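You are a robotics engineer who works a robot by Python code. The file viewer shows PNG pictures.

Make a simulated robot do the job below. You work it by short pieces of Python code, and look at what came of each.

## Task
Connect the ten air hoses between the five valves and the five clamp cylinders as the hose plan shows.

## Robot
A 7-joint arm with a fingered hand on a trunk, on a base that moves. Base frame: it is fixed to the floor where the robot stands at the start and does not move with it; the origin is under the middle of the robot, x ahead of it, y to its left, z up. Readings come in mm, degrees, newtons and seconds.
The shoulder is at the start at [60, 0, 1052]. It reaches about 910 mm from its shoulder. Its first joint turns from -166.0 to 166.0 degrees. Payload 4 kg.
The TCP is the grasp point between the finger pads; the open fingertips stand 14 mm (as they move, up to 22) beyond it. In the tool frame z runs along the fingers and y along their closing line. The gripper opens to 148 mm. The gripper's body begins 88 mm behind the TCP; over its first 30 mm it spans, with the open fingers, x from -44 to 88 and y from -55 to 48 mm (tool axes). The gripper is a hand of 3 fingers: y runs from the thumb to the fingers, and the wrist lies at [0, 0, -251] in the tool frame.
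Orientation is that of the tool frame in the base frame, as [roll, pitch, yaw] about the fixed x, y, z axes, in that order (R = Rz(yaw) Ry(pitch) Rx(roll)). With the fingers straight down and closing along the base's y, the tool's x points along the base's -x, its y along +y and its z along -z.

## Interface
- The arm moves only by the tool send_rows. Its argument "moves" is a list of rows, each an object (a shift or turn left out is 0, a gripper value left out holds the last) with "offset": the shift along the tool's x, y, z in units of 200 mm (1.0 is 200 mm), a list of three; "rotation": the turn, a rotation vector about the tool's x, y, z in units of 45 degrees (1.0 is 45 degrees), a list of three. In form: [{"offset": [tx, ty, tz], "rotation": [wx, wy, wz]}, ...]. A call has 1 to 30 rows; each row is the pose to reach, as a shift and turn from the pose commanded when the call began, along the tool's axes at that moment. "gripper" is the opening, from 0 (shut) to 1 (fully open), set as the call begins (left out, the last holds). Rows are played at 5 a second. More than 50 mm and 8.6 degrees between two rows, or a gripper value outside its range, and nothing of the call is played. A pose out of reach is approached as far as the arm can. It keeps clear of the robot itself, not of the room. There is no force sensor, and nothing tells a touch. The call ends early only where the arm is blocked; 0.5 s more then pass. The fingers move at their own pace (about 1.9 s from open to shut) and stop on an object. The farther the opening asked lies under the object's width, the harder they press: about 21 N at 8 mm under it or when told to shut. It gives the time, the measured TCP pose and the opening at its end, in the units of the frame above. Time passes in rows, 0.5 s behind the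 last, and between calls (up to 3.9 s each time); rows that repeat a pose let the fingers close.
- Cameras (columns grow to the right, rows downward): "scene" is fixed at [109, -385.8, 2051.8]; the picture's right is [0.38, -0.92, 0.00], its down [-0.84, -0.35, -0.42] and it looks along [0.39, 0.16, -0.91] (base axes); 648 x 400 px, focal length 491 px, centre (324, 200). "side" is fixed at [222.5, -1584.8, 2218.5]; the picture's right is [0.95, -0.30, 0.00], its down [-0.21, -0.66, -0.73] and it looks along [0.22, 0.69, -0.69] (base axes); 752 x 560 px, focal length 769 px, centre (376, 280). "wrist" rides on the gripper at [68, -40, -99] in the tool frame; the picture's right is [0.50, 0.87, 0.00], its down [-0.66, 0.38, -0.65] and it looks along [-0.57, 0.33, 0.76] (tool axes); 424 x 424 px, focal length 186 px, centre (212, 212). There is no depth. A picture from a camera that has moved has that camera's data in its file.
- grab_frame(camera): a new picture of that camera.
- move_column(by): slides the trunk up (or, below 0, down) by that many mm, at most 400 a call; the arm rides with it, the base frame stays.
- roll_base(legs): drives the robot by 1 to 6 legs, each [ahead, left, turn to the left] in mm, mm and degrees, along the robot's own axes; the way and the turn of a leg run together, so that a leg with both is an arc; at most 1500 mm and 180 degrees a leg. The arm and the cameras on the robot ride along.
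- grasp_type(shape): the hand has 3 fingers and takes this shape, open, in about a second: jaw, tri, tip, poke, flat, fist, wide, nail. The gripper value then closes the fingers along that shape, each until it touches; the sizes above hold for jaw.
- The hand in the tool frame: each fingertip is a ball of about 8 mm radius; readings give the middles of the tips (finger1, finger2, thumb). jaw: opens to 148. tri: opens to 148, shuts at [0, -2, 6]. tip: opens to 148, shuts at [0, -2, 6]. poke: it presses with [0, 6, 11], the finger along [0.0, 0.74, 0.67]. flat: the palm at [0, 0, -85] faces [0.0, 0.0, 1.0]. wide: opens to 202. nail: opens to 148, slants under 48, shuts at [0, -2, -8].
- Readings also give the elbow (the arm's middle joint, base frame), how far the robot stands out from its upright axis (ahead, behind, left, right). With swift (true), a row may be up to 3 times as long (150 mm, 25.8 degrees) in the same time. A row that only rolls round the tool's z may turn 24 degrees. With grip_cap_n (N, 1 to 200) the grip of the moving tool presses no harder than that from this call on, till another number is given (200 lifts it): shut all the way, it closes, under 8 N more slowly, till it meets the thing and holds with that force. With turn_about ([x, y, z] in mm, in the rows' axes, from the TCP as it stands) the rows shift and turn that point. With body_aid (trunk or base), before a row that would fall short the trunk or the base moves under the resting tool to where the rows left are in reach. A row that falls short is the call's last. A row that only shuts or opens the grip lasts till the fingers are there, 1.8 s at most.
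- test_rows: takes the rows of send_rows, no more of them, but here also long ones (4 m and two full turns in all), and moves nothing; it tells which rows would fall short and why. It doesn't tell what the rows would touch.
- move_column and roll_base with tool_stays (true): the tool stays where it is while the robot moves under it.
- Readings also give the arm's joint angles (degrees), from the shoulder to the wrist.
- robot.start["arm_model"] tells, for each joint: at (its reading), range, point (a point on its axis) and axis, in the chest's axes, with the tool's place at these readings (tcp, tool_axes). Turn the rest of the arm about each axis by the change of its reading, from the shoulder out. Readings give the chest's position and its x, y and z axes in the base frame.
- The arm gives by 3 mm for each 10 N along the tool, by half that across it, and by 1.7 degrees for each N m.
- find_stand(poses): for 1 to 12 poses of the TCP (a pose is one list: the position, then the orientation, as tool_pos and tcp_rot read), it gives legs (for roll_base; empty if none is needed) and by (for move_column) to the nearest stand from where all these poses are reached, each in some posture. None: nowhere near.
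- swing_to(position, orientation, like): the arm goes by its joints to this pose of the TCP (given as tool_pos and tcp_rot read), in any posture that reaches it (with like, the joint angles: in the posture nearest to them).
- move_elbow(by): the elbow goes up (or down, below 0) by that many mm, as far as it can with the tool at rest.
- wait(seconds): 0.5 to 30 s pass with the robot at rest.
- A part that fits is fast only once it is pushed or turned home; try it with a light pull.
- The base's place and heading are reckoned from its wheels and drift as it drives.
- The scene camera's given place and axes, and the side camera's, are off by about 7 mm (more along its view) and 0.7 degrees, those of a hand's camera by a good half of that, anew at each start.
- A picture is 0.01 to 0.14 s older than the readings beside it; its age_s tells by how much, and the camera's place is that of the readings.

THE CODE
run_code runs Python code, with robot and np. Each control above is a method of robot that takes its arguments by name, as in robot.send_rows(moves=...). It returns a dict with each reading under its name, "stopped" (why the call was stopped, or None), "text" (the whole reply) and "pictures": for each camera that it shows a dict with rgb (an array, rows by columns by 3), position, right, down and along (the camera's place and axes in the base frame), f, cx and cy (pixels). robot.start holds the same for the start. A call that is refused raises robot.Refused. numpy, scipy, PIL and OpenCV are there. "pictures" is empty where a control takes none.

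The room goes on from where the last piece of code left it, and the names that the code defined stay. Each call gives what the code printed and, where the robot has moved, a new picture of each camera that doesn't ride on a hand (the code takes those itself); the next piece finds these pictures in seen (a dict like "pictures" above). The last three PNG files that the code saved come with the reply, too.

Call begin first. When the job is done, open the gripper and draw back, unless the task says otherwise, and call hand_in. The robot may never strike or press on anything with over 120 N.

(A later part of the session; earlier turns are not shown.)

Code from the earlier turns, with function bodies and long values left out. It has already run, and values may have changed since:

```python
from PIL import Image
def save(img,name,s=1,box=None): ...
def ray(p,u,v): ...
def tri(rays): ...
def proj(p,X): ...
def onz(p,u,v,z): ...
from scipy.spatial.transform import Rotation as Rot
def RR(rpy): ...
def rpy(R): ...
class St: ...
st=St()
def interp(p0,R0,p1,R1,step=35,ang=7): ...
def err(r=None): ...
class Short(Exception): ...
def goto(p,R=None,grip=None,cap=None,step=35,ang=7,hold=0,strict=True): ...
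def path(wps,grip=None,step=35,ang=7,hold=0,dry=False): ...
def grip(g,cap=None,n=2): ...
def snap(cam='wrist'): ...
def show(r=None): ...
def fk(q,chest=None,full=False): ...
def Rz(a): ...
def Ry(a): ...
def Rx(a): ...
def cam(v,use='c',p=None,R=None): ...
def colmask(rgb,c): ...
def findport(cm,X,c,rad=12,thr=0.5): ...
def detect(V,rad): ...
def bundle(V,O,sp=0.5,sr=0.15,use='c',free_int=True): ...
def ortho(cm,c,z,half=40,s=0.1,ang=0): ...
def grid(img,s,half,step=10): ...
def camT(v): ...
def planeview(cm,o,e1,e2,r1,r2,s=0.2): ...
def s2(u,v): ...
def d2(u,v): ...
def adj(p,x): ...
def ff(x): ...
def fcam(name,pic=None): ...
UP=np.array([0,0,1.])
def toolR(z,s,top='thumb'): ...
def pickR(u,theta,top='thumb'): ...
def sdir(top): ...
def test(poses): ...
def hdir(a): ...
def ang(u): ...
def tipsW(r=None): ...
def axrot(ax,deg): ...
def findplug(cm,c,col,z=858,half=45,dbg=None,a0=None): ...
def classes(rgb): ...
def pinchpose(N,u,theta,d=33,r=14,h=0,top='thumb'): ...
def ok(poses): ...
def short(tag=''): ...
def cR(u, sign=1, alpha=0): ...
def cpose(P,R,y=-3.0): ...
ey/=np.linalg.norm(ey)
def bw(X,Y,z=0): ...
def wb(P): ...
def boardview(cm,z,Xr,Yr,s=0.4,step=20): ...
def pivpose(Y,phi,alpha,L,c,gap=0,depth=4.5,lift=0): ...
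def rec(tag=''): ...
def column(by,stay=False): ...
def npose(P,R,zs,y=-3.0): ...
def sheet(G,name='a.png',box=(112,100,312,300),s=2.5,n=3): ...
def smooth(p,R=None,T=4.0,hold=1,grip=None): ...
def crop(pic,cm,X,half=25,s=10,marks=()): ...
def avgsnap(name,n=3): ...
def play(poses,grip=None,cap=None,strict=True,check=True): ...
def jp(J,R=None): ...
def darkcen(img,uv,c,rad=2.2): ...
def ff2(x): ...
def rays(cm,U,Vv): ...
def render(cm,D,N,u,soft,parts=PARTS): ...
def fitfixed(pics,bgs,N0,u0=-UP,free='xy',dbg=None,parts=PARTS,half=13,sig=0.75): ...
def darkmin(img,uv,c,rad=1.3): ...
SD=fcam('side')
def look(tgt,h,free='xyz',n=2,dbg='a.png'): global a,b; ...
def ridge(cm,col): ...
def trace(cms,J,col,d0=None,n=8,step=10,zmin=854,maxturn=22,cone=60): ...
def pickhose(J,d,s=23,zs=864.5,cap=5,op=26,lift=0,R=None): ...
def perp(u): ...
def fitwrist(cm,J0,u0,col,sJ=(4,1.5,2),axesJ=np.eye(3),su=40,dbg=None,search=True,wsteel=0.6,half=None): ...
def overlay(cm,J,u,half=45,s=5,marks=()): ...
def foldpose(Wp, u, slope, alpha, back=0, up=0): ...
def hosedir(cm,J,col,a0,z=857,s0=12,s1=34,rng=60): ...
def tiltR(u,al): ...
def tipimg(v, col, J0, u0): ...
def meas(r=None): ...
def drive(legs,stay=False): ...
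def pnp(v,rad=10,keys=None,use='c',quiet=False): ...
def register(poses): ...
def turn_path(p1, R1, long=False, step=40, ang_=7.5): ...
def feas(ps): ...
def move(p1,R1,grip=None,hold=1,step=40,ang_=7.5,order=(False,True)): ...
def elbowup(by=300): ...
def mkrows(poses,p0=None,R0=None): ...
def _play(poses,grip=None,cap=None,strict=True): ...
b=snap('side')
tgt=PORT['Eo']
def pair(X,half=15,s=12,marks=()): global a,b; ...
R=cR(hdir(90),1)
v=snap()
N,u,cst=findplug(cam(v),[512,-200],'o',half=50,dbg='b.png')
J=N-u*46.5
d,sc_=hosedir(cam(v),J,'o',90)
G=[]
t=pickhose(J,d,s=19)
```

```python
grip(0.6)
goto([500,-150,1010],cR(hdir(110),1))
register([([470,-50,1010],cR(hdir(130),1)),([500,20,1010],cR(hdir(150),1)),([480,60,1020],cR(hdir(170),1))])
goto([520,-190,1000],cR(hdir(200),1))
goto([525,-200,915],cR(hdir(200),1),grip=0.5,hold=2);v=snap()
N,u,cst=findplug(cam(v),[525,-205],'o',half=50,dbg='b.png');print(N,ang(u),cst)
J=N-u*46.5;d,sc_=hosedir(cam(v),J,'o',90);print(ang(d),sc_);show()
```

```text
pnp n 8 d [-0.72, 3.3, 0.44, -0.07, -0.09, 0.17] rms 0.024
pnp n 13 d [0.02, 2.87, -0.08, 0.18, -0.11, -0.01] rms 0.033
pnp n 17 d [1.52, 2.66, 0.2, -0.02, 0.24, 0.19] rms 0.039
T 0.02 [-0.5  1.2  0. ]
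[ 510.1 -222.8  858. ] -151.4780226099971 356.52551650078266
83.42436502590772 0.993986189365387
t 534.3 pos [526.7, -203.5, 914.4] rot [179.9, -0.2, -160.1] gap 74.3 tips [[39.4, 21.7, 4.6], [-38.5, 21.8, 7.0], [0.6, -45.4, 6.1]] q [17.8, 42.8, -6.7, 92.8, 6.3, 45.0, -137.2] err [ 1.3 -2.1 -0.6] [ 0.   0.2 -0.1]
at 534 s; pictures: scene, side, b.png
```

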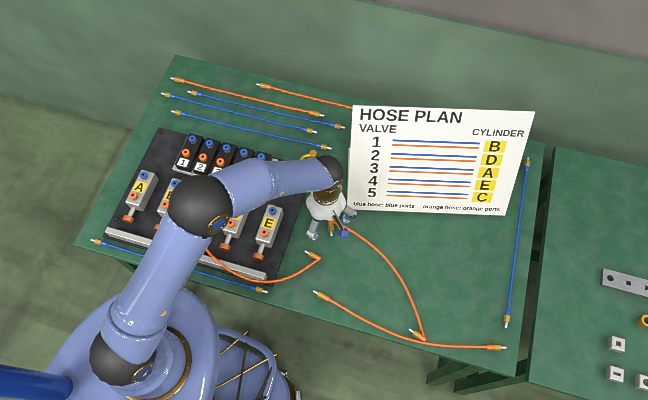

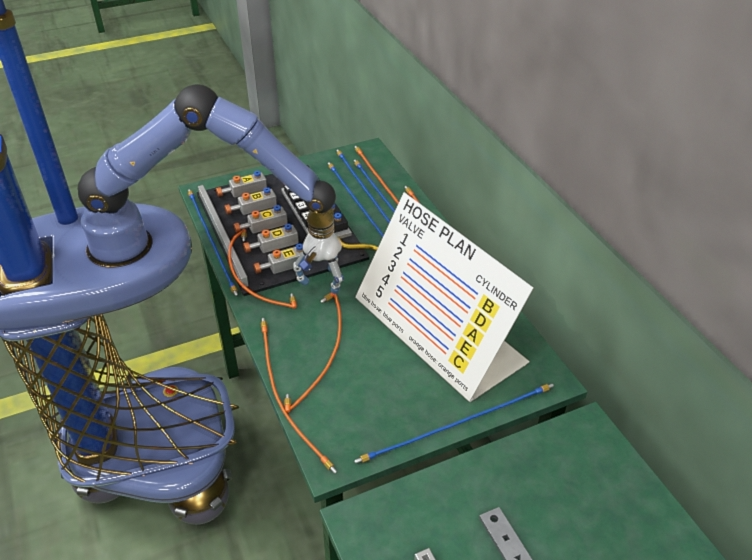

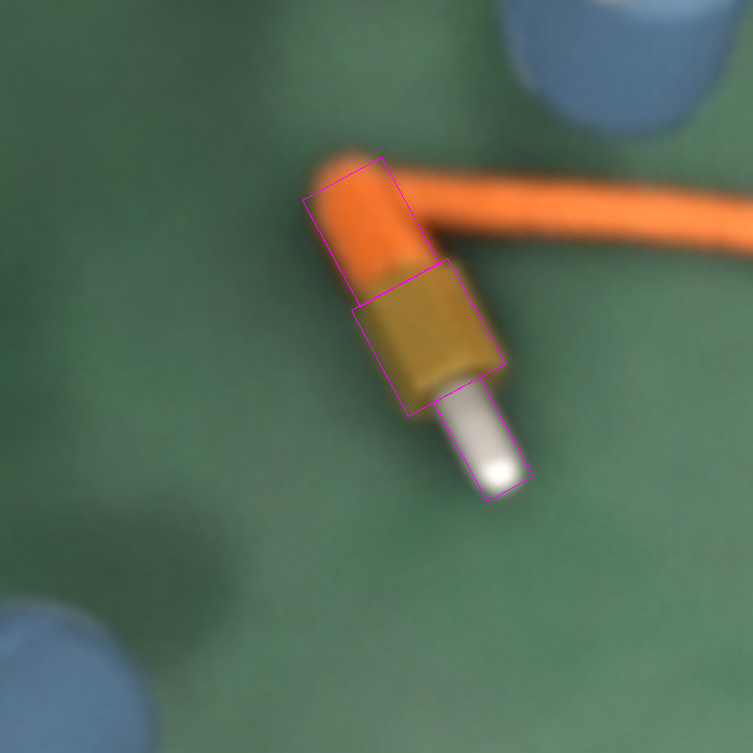

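```python
def sweepR(az,tilt=15):
    # thumb is the lowest tip; az = direction from the thumb to the other fingers
    y=hdir(az);R=np.array([np.cross(y,-UP),y,-UP]).T
    return axrot(np.cross(y,UP),tilt)@R
def sweep(pts,az,g=0.4,zt=860.5,tilt=15,step=8,hover=30):
    R=sweepR(az,tilt);r_=8+74*g;tp=np.array([0,-r_,6.]);W_=[np.array([p[0],p[1],zt])-R@tp for p in pts]
    move(W_[0]+UP*hover,R,grip=g,hold=1);goto(W_[0]+UP*6,R,step=10);goto(W_[0],R,step=6,hold=1)
    e=err()[0]
    if e[2]>4: print('blocked',e);goto(W_[0]+UP*hover,R);raise Short()
    path([(w_,R) for w_ in W_[1:]],step=step,hold=1);goto(W_[-1]+UP*hover,R,step=15)
sweep([J+hdir(236)*42]+[J+hdir(a_)*36 for a_ in range(225,129,-15)],az=150)
goto([540,-180,915],cR(hdir(130),1),grip=0.5,hold=2);v=snap()
N,u,cst=findplug(cam(v),[535,-180],'o',half=50,dbg='b.png');print(N,ang(u),cst)
J=N-u*46.5;d,sc_=hosedir(cam(v),J,'o',90);print(ang(d),sc_)
```

```text
[ 530.7 -165.1  858. ] 123.73032234685289 173.01378663304462
76.31410652236112 0.9872565865516663
at 546 s; pictures: scene, side, b.png
```

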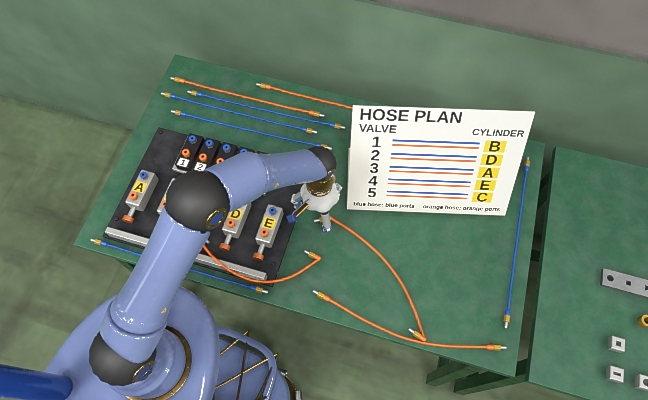

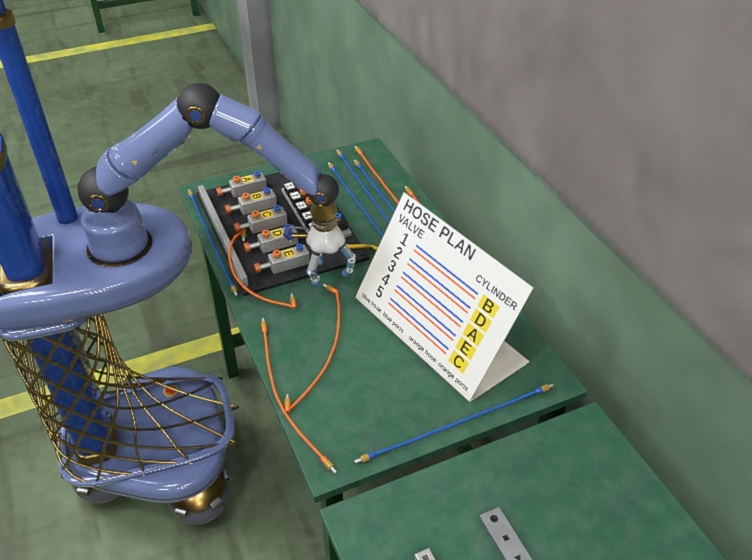

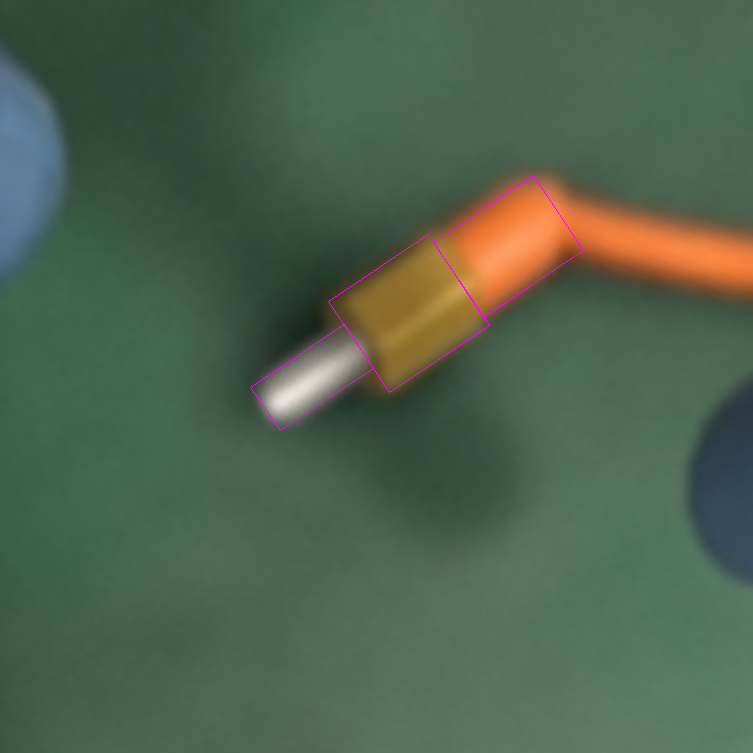

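```python
def pickplug(N,u,d=33,cap=7,zs=865,press=3.5,op=33,sign=1):
    R=cR(u,sign);t=cpose(N-u*d,R);t[2]=zs
    move(t+UP*22,R,grip=op/148,hold=1)
    goto(t+UP*5,R,step=8);goto(t,R,step=6,hold=2);short('down')
    if err()[0][2]>5: goto(t+UP*30,R);print('blocked');raise Short()
    grip(0,cap=cap,n=8);short('shut')
    if press: goto(t-UP*press,R,step=2,hold=2);short('press')
    return t
G=[]
t=pickplug(N,u);rec()
goto(t+UP*25,step=8,hold=1);rec('up')
def pivpose(Wp,u,slope,alpha,L=33,c=(0,-3.3,7),back=0,up=2):
    S=np.asarray(Wp)-u*(3.5+back)+UP*(3.5+up);s=np.radians(slope)
    C=S+(L-3.5)*(-np.cos(s)*u+np.sin(s)*UP);R=tiltR(u,alpha)
    return C-R@np.asarray(c,float),R
Wp=bw(-15,-234,851)
if st.last['finger_gap']>8:
    goto(*pivpose(Wp,ey,40,40,back=10,up=25),step=20,ang=6)
    goto(*pivpose(Wp,ey,40,40,back=3),step=8,hold=1);rec('wall')
    for s0,s1,a0,a1 in((40,50,40,35),(50,62,35,25),(62,76,25,12),(76,92,12,0)):
        play([pivpose(Wp,ey,s_,al) for s_,al in zip(np.linspace(s0,s1,5),np.linspace(a0,a1,5))]);rec(s1-a1)
        if st.last['finger_gap']<5: break
sheet(G,box=(137,100,297,260),s=2.5,n=4)
```

```text
down gap 32.0 tips [[20.0, 11.7, 6.6], [-20.2, 12.2, 5.2], [0.4, -24.7, 6.0]] e [ 0.5 -0.1 -0.9] tipz [857.5 858.9 858.1]
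shut gap 14.5 tips [[8.3, 7.9, 3.5], [-7.4, 5.9, 3.7], [0.7, -14.5, 5.7]] e [ 0.5 -0.3 -0.6] tipz [860.9 860.7 858.7]
press gap 14.4 tips [[8.3, 7.9, 3.5], [-7.4, 7.4, 2.1], [0.7, -14.5, 5.7]] e [ 0.5 -0.5  2.3] tipz [860.3 861.7 858.1]
 gap 14.4 tips [[8.3, 7.9, 3.5], [-7.4, 7.4, 2.1], [0.7, -14.5, 5.7]] e [ 0.5 -0.5  2.3] tipz [860.3 861.7 858.1]
up gap 15.7 tips [[7.1, 6.5, 2.7], [-8.5, 6.6, 3.4], [-0.3, -14.6, 4.8]] e [ 0.4  0.4 -1.2] tipz [886.1 885.4 884. ]
wall gap 12.6 tips [[6.5, 7.3, 4.1], [-6.9, 6.4, 4.0], [0.2, -14.0, 6.4]] e [ 1.6  0.8 -0.2] tipz [873.3 881.9 875.6]
15 gap 12.5 tips [[7.8, 7.3, 4.3], [-7.1, 6.8, 2.8], [0.2, -14.0, 6.4]] e [-0.4 -0.4 -0.8] tipz [876.  885.8 878.7]
37 gap 0.1 tips [[5.5, 4.0, 5.9], [-6.8, 4.4, 7.3], [0.1, -7.4, 7.7]] e [ 0.3 -0.5 -0.8] tipz [880.4 884.3 881.1]
at 559 s; pictures: scene, side, a.png
```

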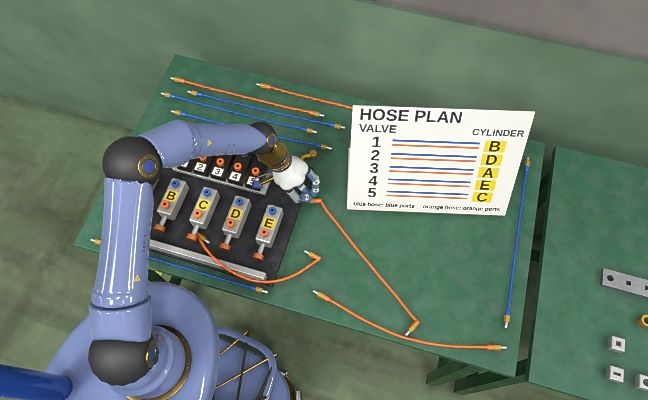

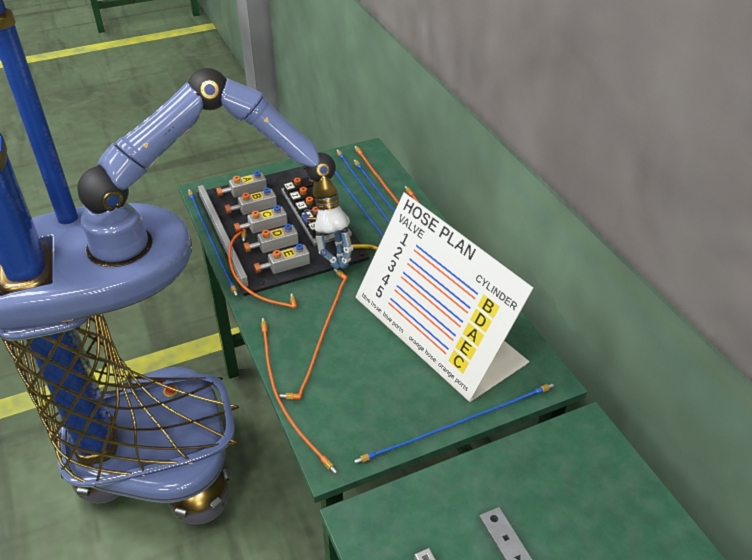

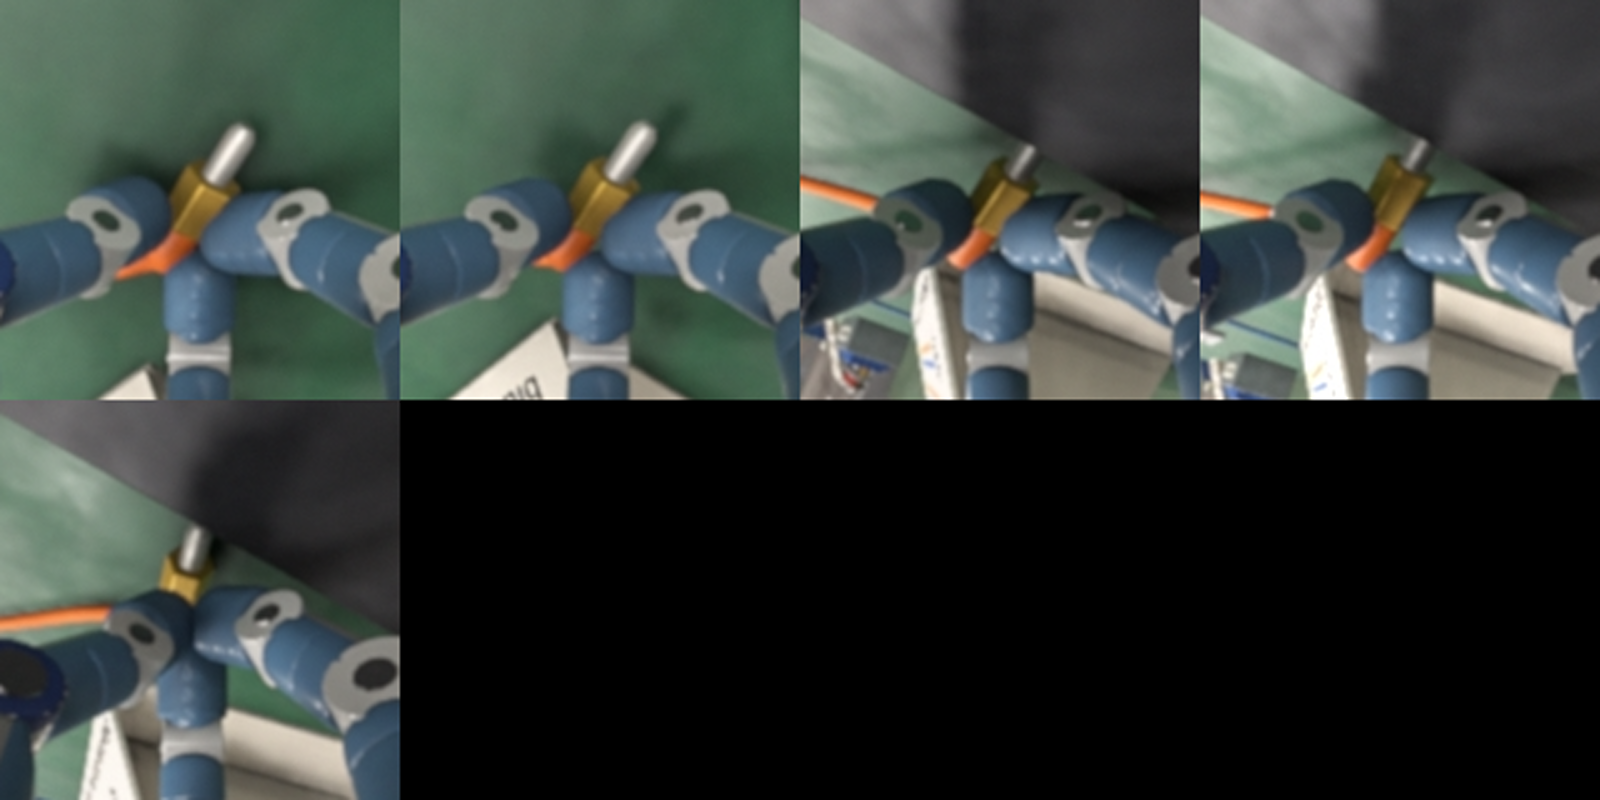

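```python
goto(st.p+UP*45,grip=0.5)
goto(bw(-25,-275,915),cR(hdir(80),1),hold=2);v=snap()
N,u,cst=findplug(cam(v),bw(-15,-255),'o',half=50,dbg='b.png');print(N,ang(u),cst)
J=N-u*46.5;d,sc_=hosedir(cam(v),J,'o',70);print(ang(d),sc_,wb(J))
```

```text
[ 574.7 -116.8  858. ] 112.57065864847921 146.3593874832474
47.81148216687649 0.9863153696060181 [ -10.1 -283.5  858. ]
at 562 s; pictures: scene, side, b.png
```

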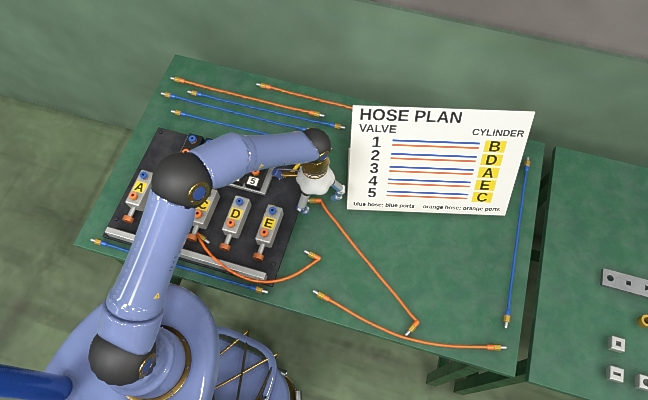

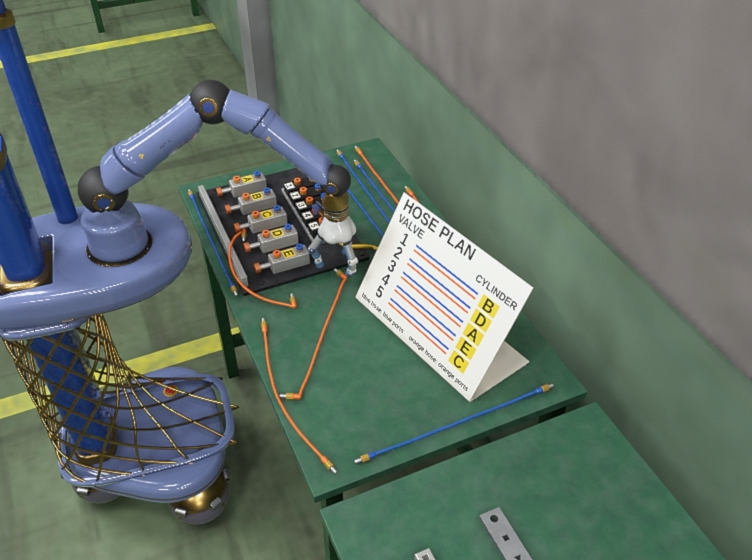

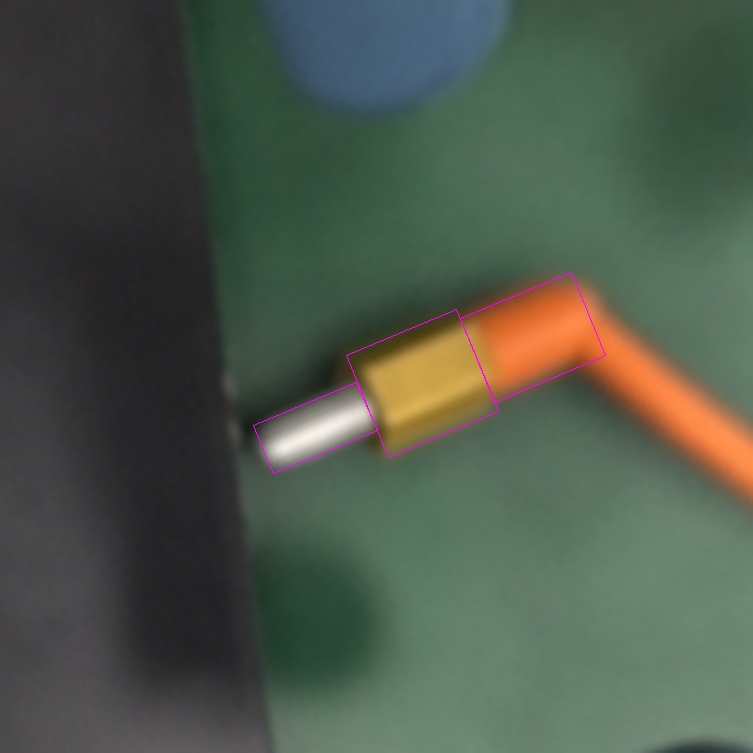

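```python
def pickhose(J,d,s=23,zs=864,cap=5,op=26,R=None):
    d=np.array([d[0],d[1],0.]);d/=np.linalg.norm(d);R=cR(d,1) if R is None else R
    t=cpose(np.asarray(J)-d*s,R,y=-2);t[2]=zs
    move(t+UP*22,R,grip=op/148,hold=1)
    goto(t+UP*5,R,step=8,hold=1)
    if err()[0][2]>3.5: short('blocked');goto(t+UP*30,R);raise Short()
    goto(t,R,step=6,hold=2);short('down')
    grip(0,cap=cap,n=8);short('shut')
    return t
G=[]
t=pickhose(J,d,s=20);rec()
goto(t+UP*30,step=8);goto(t+UP*125,step=15,hold=3);rec('up')
J_,u_,q,im=fitwrist(camT(G[-1]),[20,-2,9],[0,0,1],'o',su=15);print(J_,u_,q)
Image.fromarray(im).save('b.png')
sheet(G,box=(137,80,297,240),s=3)
```

```text
down gap 26.2 tips [[17.8, 10.1, 5.9], [-18.2, 10.8, 6.2], [0.4, -21.2, 6.2]] e [ 2.2 -1.3  0.7] tipz [858.8 858.5 858.5]
shut gap 0.2 tips [[10.2, 6.0, 7.7], [-9.4, 6.1, 8.8], [-0.1, -9.5, 8.0]] e [ 1.3 -2.5  2.6] tipz [858.9 857.8 858.6]
 gap 0.2 tips [[10.2, 6.0, 7.7], [-9.4, 6.1, 8.8], [-0.1, -9.5, 8.0]] e [ 1.3 -2.5  2.6] tipz [858.9 857.8 858.6]
up gap 0.2 tips [[10.0, 5.1, 8.1], [-8.4, 7.3, 8.5], [0.5, -9.7, 8.9]] e [ 1.9 -1.2 -1.1] tipz [979.8 979.4 979. ]
[21.9 -7.3 12. ] [-0.2  0.2  1. ] {'g': 0.59, 'c': 0.9, 's': 0.0}
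at 571 s; pictures: scene, side, b.png, a.png
```

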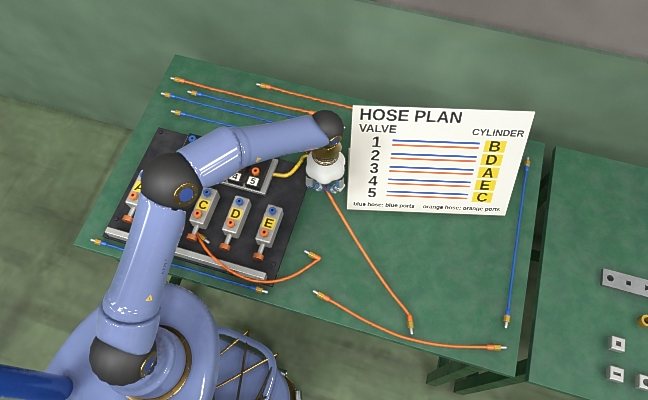

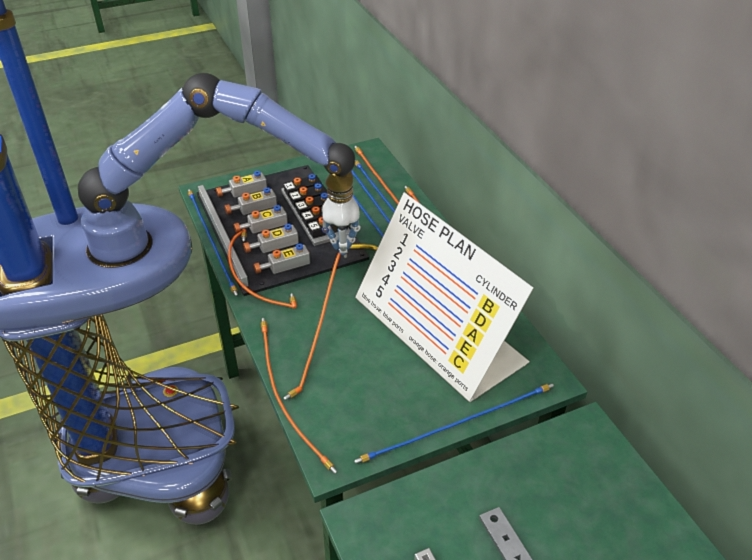

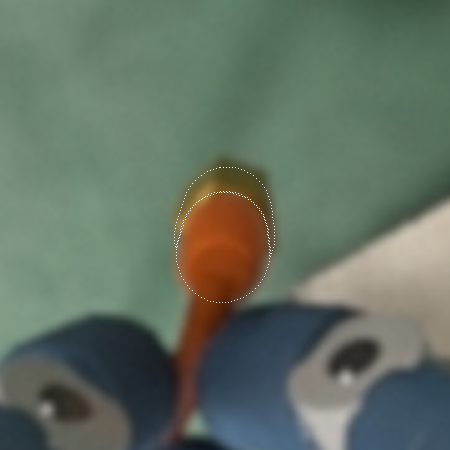

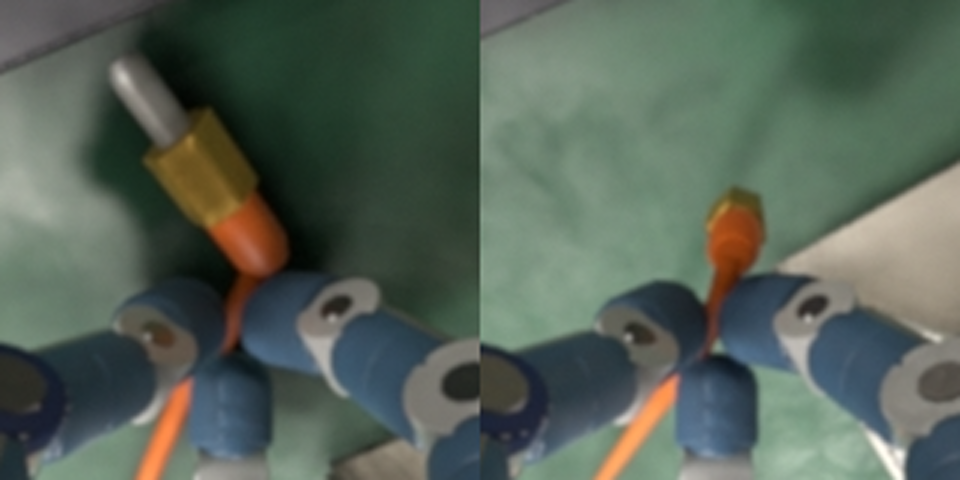

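```python
R=cR(hdir(35),1);Jt=np.array([22,-7,10.5])
def over(tgt,h,R=None): 
    R=st.R if R is None else R
    return tgt+UP*(46.5+h)-R@Jt
smooth(over(tgt,12,R),R,3,hold=5)
def view2(tgt,h,name='b.png'):
    global v,b,cmw
    v=snap();b=snap('side');o=pnp(v,rad=6);cmw=cam(v,p=o[0],R=o[1]) if o else cam(v)
    mk=[(tgt,(255,0,255))]+[(tgt+UP*(h+z_),(0,255,0)) for z_ in(0,15,31,46.5)]
    Image.fromarray(np.hstack([crop(v,cmw,tgt+UP*(h+20),half=30,s=9,marks=mk),crop(b,SD,tgt+UP*(h+20),half=18,s=15,marks=mk)])).save(name)
view2(tgt,12);short()
```

```text
pnp n 2 d [1.46, -0.99, -0.07, -0.0, -0.0, -0.12] rms 0.003
 gap 0.2 tips [[10.0, 5.1, 8.1], [-7.4, 7.3, 8.9], [0.5, -9.7, 8.9]] e [ 0.7 -1.6  0.1] tipz [977.4 976.6 976.6]
at 582 s; pictures: scene, side, b.png
```

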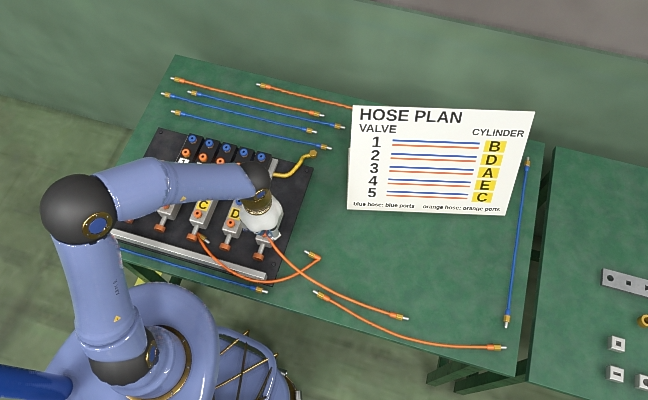

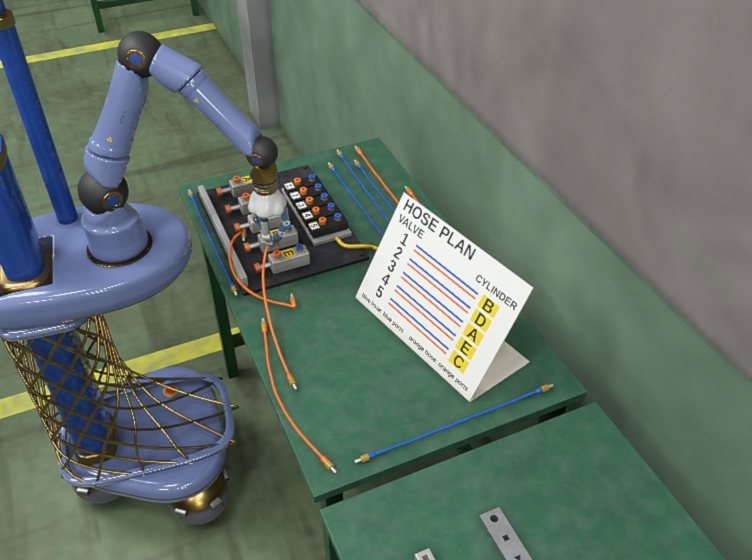

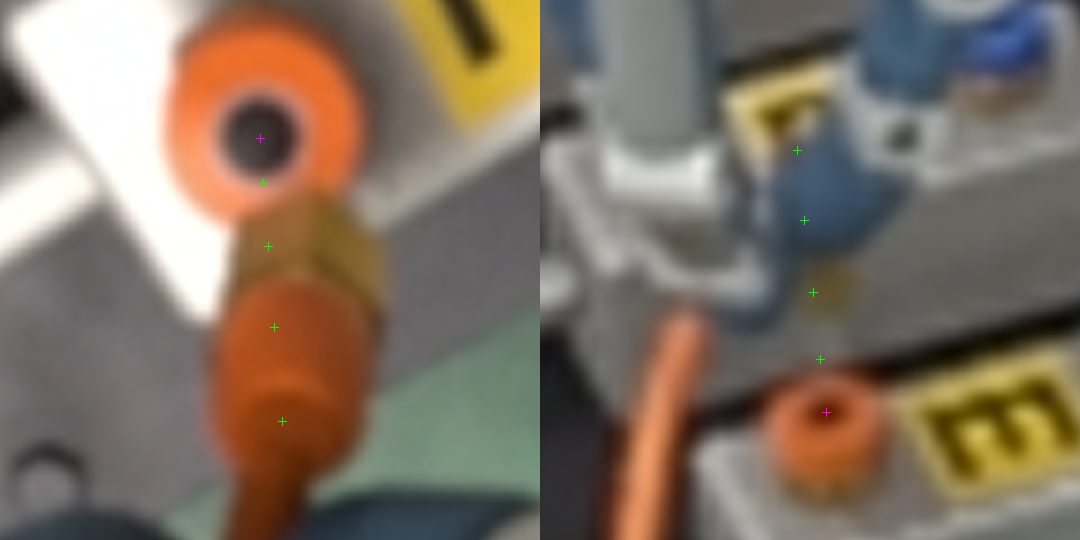

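```python
smooth(st.p+[-3,3.8,-8],None,1.4,hold=3);view2(tgt,4,'a.png')
goto(st.p-UP*7,step=2,hold=2);view2(tgt,-3,'b.png');short()
```

```text
gap 0.2 tips [[9.0, 4.8, 7.4], [-5.2, 5.5, 5.7], [0.5, -9.7, 8.9]] e [ 0.9  0.1 -0.5] tipz [962.5 964.2 961. ]
at 590 s; pictures: scene, side, a.png, b.png
```

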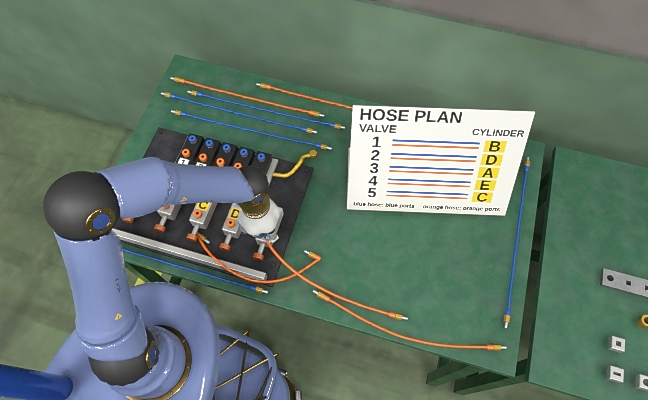

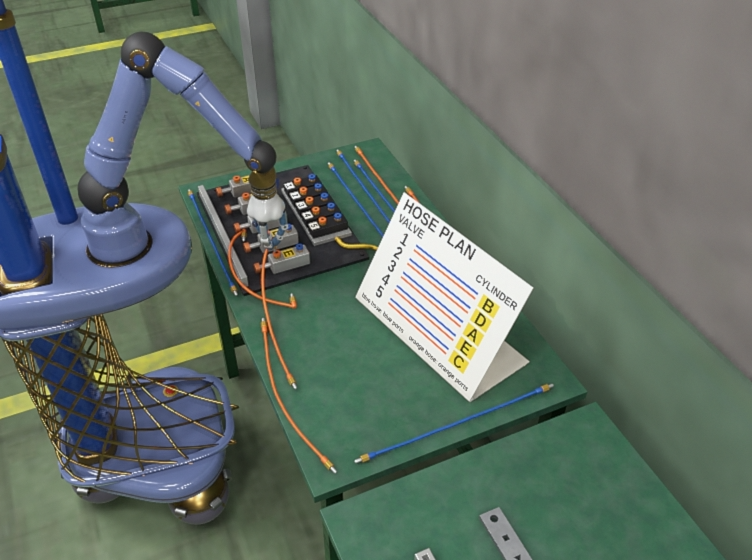

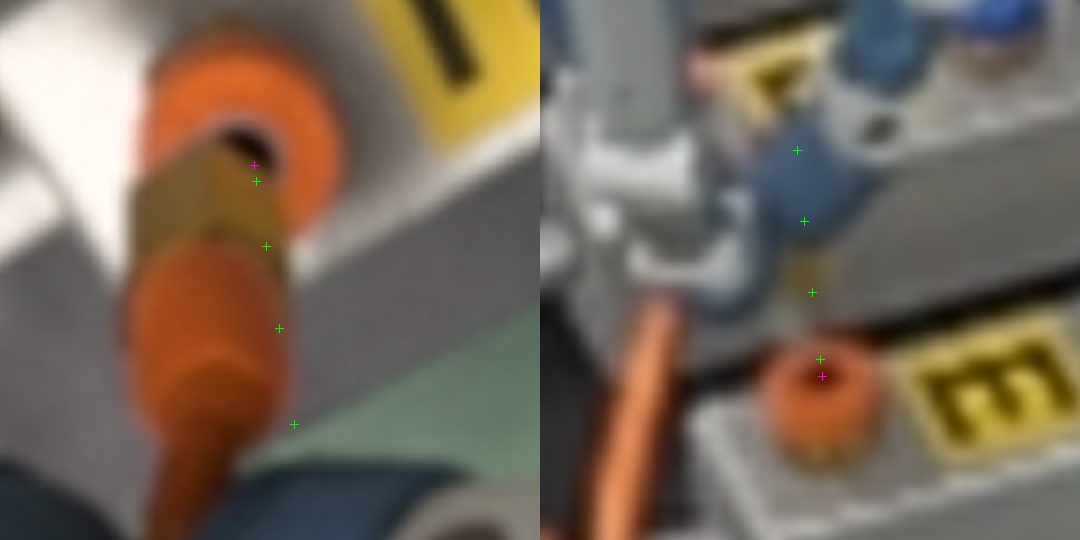

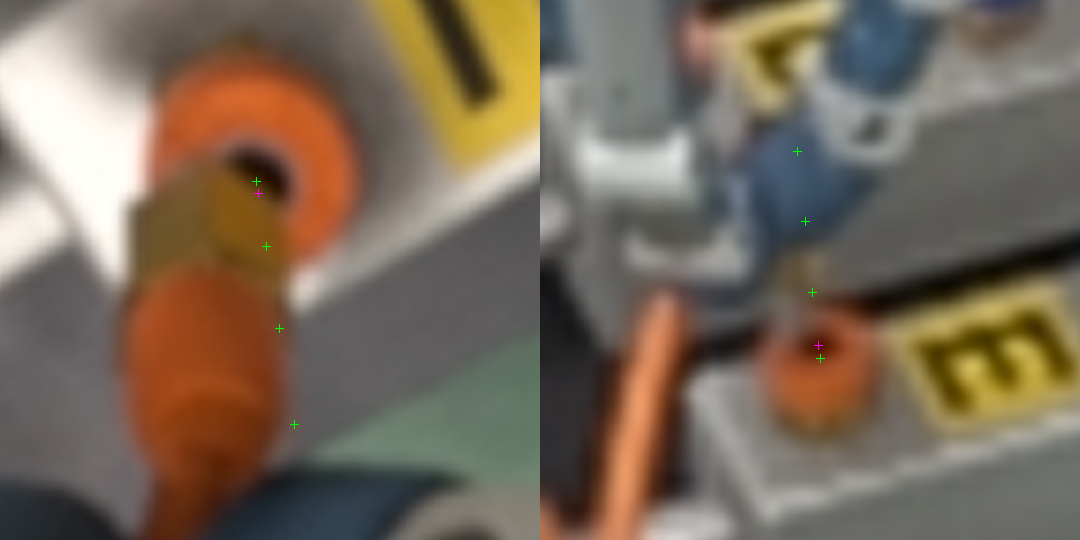

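```python
goto(st.p+UP*7,step=3,hold=1);smooth(st.p+[1.7,-3.2,0],None,1.0,hold=5)
def view2(tgt,h,name=None):
    global v,b,cmw
    v=snap();b=snap('side');o=pnp(v,rad=6,quiet=True);cmw=cam(v,p=o[0],R=o[1]) if o else cam(v)
    mk=[(tgt,(255,0,255))]+[(tgt+UP*(h+z_),(0,255,0)) for z_ in(0,15,31,46.5)]
    im=np.vstack([crop(v,cmw,tgt+UP*(h+20),half=28,s=7,marks=mk),crop(b,SD,tgt+UP*(h+20),half=14,s=14,marks=mk)])
    if name: Image.fromarray(im).save(name)
    return im
ims=[view2(tgt,4)];robot.wait(seconds=0.7);ims.append(view2(tgt,4))
goto(st.p-UP*7,step=2,hold=2);ims.append(view2(tgt,-3));short()
Image.fromarray(np.hstack(ims)).save('a.png')
```

```text
gap 0.2 tips [[9.0, 4.8, 7.4], [-5.2, 5.5, 5.7], [0.5, -9.7, 8.9]] e [ 0.6 -0.9  0.2] tipz [963.2 964.9 961.7]
at 598 s; pictures: scene, side, a.png
```

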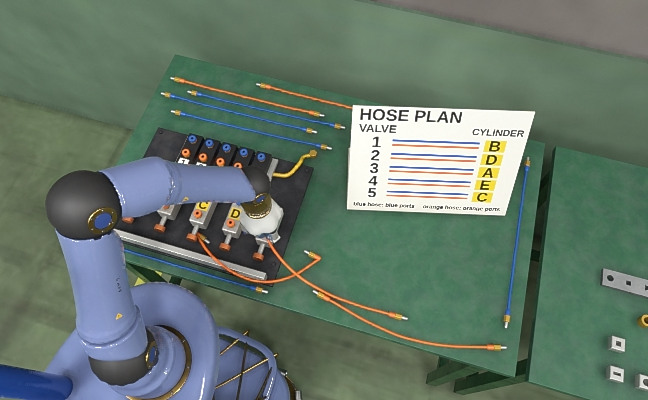

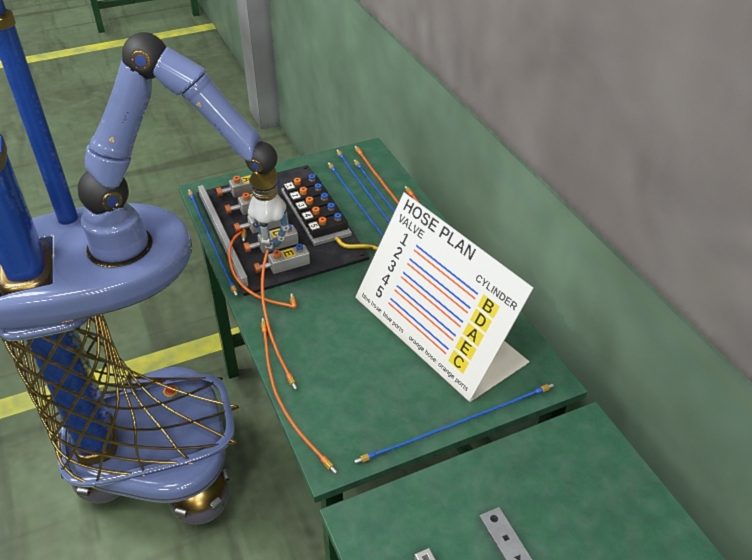

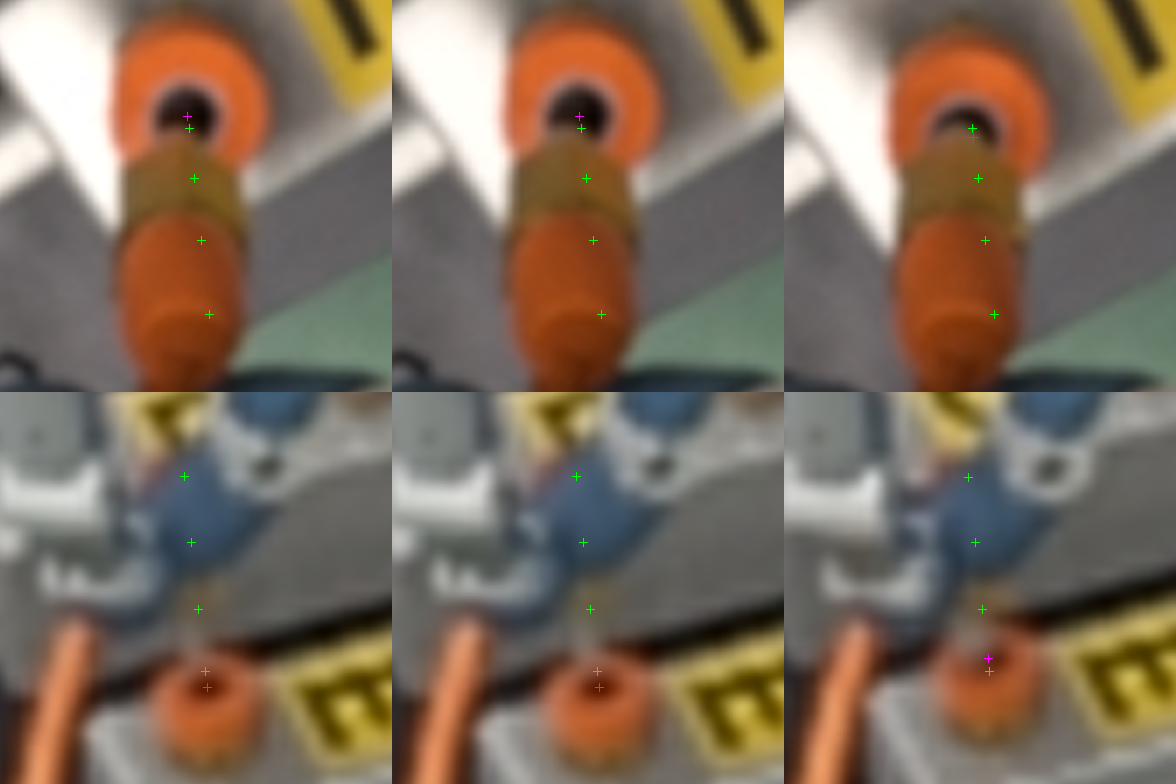

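```python
ims=[]
goto(st.p+[1.0,-0.5,-4],step=2,hold=2);ims.append(view2(tgt,-3));short()
for i in range(3):
    goto(st.p+[0.3,-0.15,-4],step=2,hold=2);ims.append(view2(tgt,-3));short()
Image.fromarray(np.hstack(ims)).save('a.png')
```

```text
gap 0.2 tips [[9.0, 4.8, 7.4], [-5.2, 5.5, 5.7], [0.5, -9.7, 8.9]] e [ 1.3  0.3 -0.2] tipz [958.8 960.5 957.3]
 gap 0.2 tips [[8.1, 4.1, 7.5], [-4.7, 4.9, 5.4], [0.3, -8.6, 7.3]] e [-0.6  0.4  0.4] tipz [955.3 957.4 955.5]
 gap 0.2 tips [[8.1, 4.1, 7.5], [-1.0, 1.8, 3.7], [-0.6, -8.2, 7.3]] e [ 0.4 -0.4 -0.7] tipz [950.2 954.  950.4]
 gap 0.2 tips [[8.1, 4.1, 7.5], [-1.0, 1.8, 3.7], [-0.6, -8.2, 7.3]] e [ 1.3 -0.4  0.9] tipz [947.8 951.6 948. ]
at 603 s; pictures: scene, side, a.png
```

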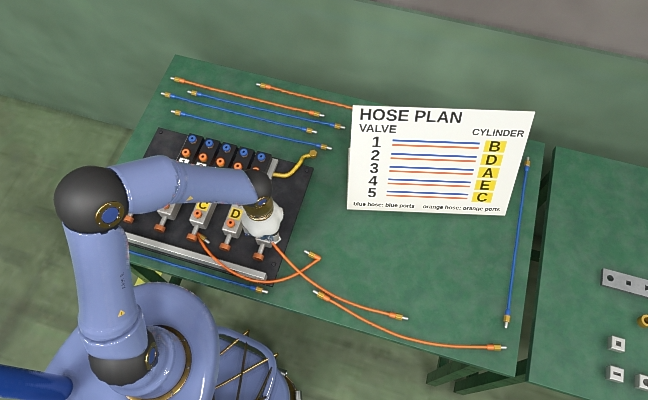

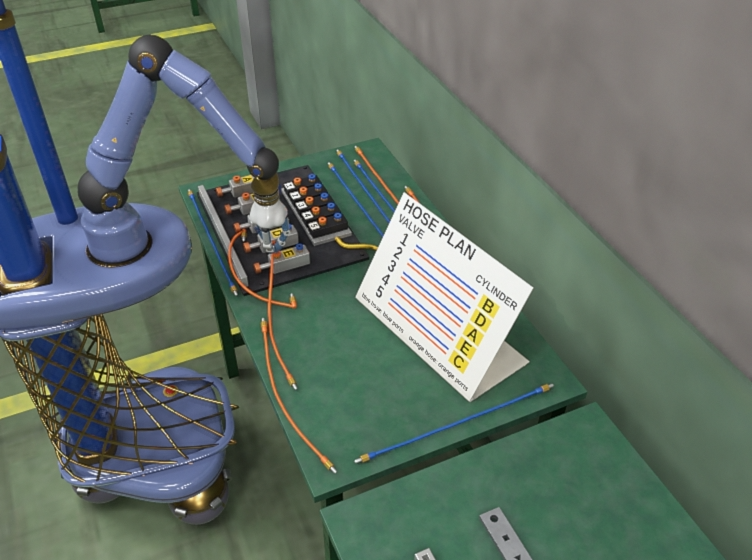

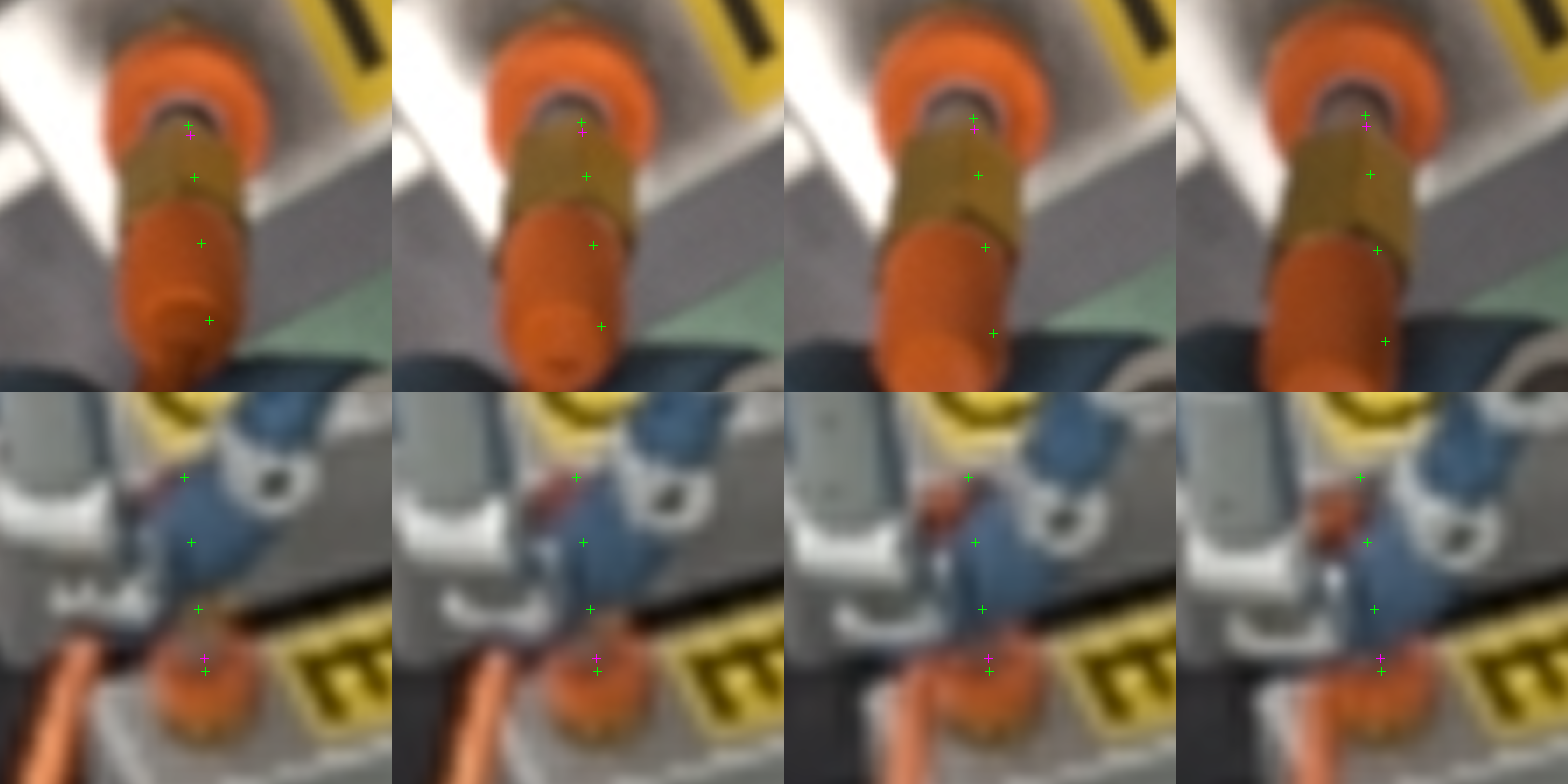

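```python
G=[]
goto(st.p+UP*45,step=5,hold=2);rec('up')
smooth([500,-200,985],cR(hdir(90),1),2.4);rec()
smooth([420,-190,960],cR(hdir(150),1),2.0);rec()
sheet(G,box=(112,60,312,260),s=2.5)
```

```text
up gap 0.2 tips [[8.1, 4.1, 7.5], [-1.0, 1.8, 3.7], [-0.6, -8.2, 7.3]] e [ 1.1  0.3 -0.8] tipz [991.1 994.9 991.3]
 gap 0.2 tips [[8.0, 5.7, 7.8], [-1.0, 1.8, 3.7], [-0.6, -8.2, 7.3]] e [ 1.2 -0.9 -0.2] tipz [977.  981.1 977.5]
Traceback (most recent call last):
  File "code69", line 5, in <module>
    smooth([420,-190,960],cR(hdir(150),1),2.0);rec()
    ~~~~~~^^^^^^^^^^^^^^^^^^^^^^^^^^^^^^^^^^^^
  File "code32", line 7, in smooth
    return play(ps+[ps[-1]]*hold,grip)
  File "code34", line 9, in play
    return _play(poses,grip,cap,strict)
  File "code51", line 22, in _play
    r=robot.send_rows(moves=mkrows(ch),**kw); st.last=r
Refused: row 4 steps farther than a row can; nothing moved
at 611 s; pictures: scene, side
```

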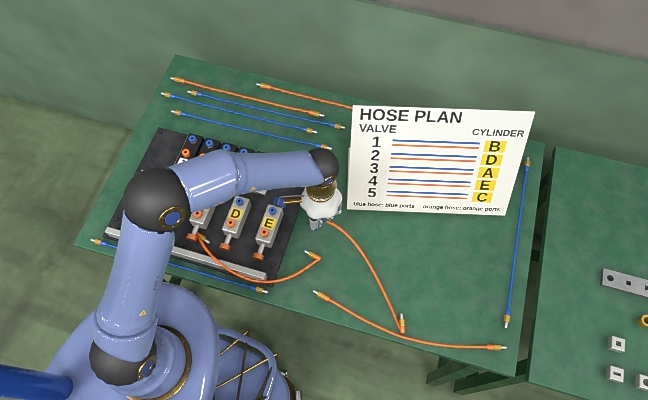

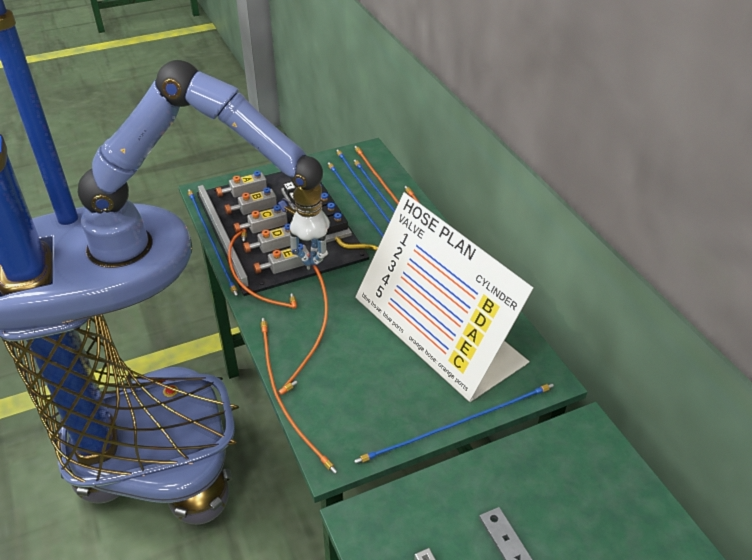

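```python
def smooth(p,R=None,T=4.0,hold=1,grip=None):
    R=st.R if R is None else R;p=np.asarray(p,float);rv=Rot.from_matrix(st.R.T@R).as_rotvec()
    n=int(max(T*5,np.ceil(1.9*np.degrees(np.linalg.norm(rv))/8.3),np.ceil(1.9*np.linalg.norm(p-st.p)/48)))
    ps=[]
    for i in range(1,n+1):
        t=i/n;s=t**3*(10-15*t+6*t*t);ps.append((st.p+(p-st.p)*s,st.R@Rot.from_rotvec(rv*s).as_matrix()))
    return play(ps+[ps[-1]]*hold,grip)
G=[]
smooth([520,-220,1130],cR(hdir(70),1),2.4,hold=0)
smooth([520,-280,1310],tiltR(hdir(10),-25),3);rec()
drive([[14,-120,0]])
smooth([615,-490,1305],tiltR(hdir(-15),-35),3,hold=3);rec();show()
```

```text
gap 0.2 tips [[7.6, 5.3, 6.5], [-1.0, 1.8, 3.7], [-0.6, -8.2, 7.3]] e [ 1.8 -1.8 -0.9] tipz [1306.4 1305.3 1302.3]
base [13.4, -126.3, -0.3]
 gap 0.2 tips [[7.6, 5.3, 6.5], [-1.0, 1.8, 3.7], [0.7, -7.0, 7.9]] e [ 0.3 -1.   1.1] tipz [1305.1 1302.5 1300. ]
t 625.0 pos [615.6, -492.4, 1306.1] rot [179.9, -34.9, -15.2] gap 0.2 tips [[7.6, 5.3, 6.5], [-1.0, 1.8, 3.7], [0.7, -7.0, 7.9]] q [20.8, 37.0, -42.6, 45.4, 44.9, 75.5, 54.3] err [ 0.3 -1.   1.1] [-0.1  0.1 -0.2]
at 626 s; pictures: scene, side
```

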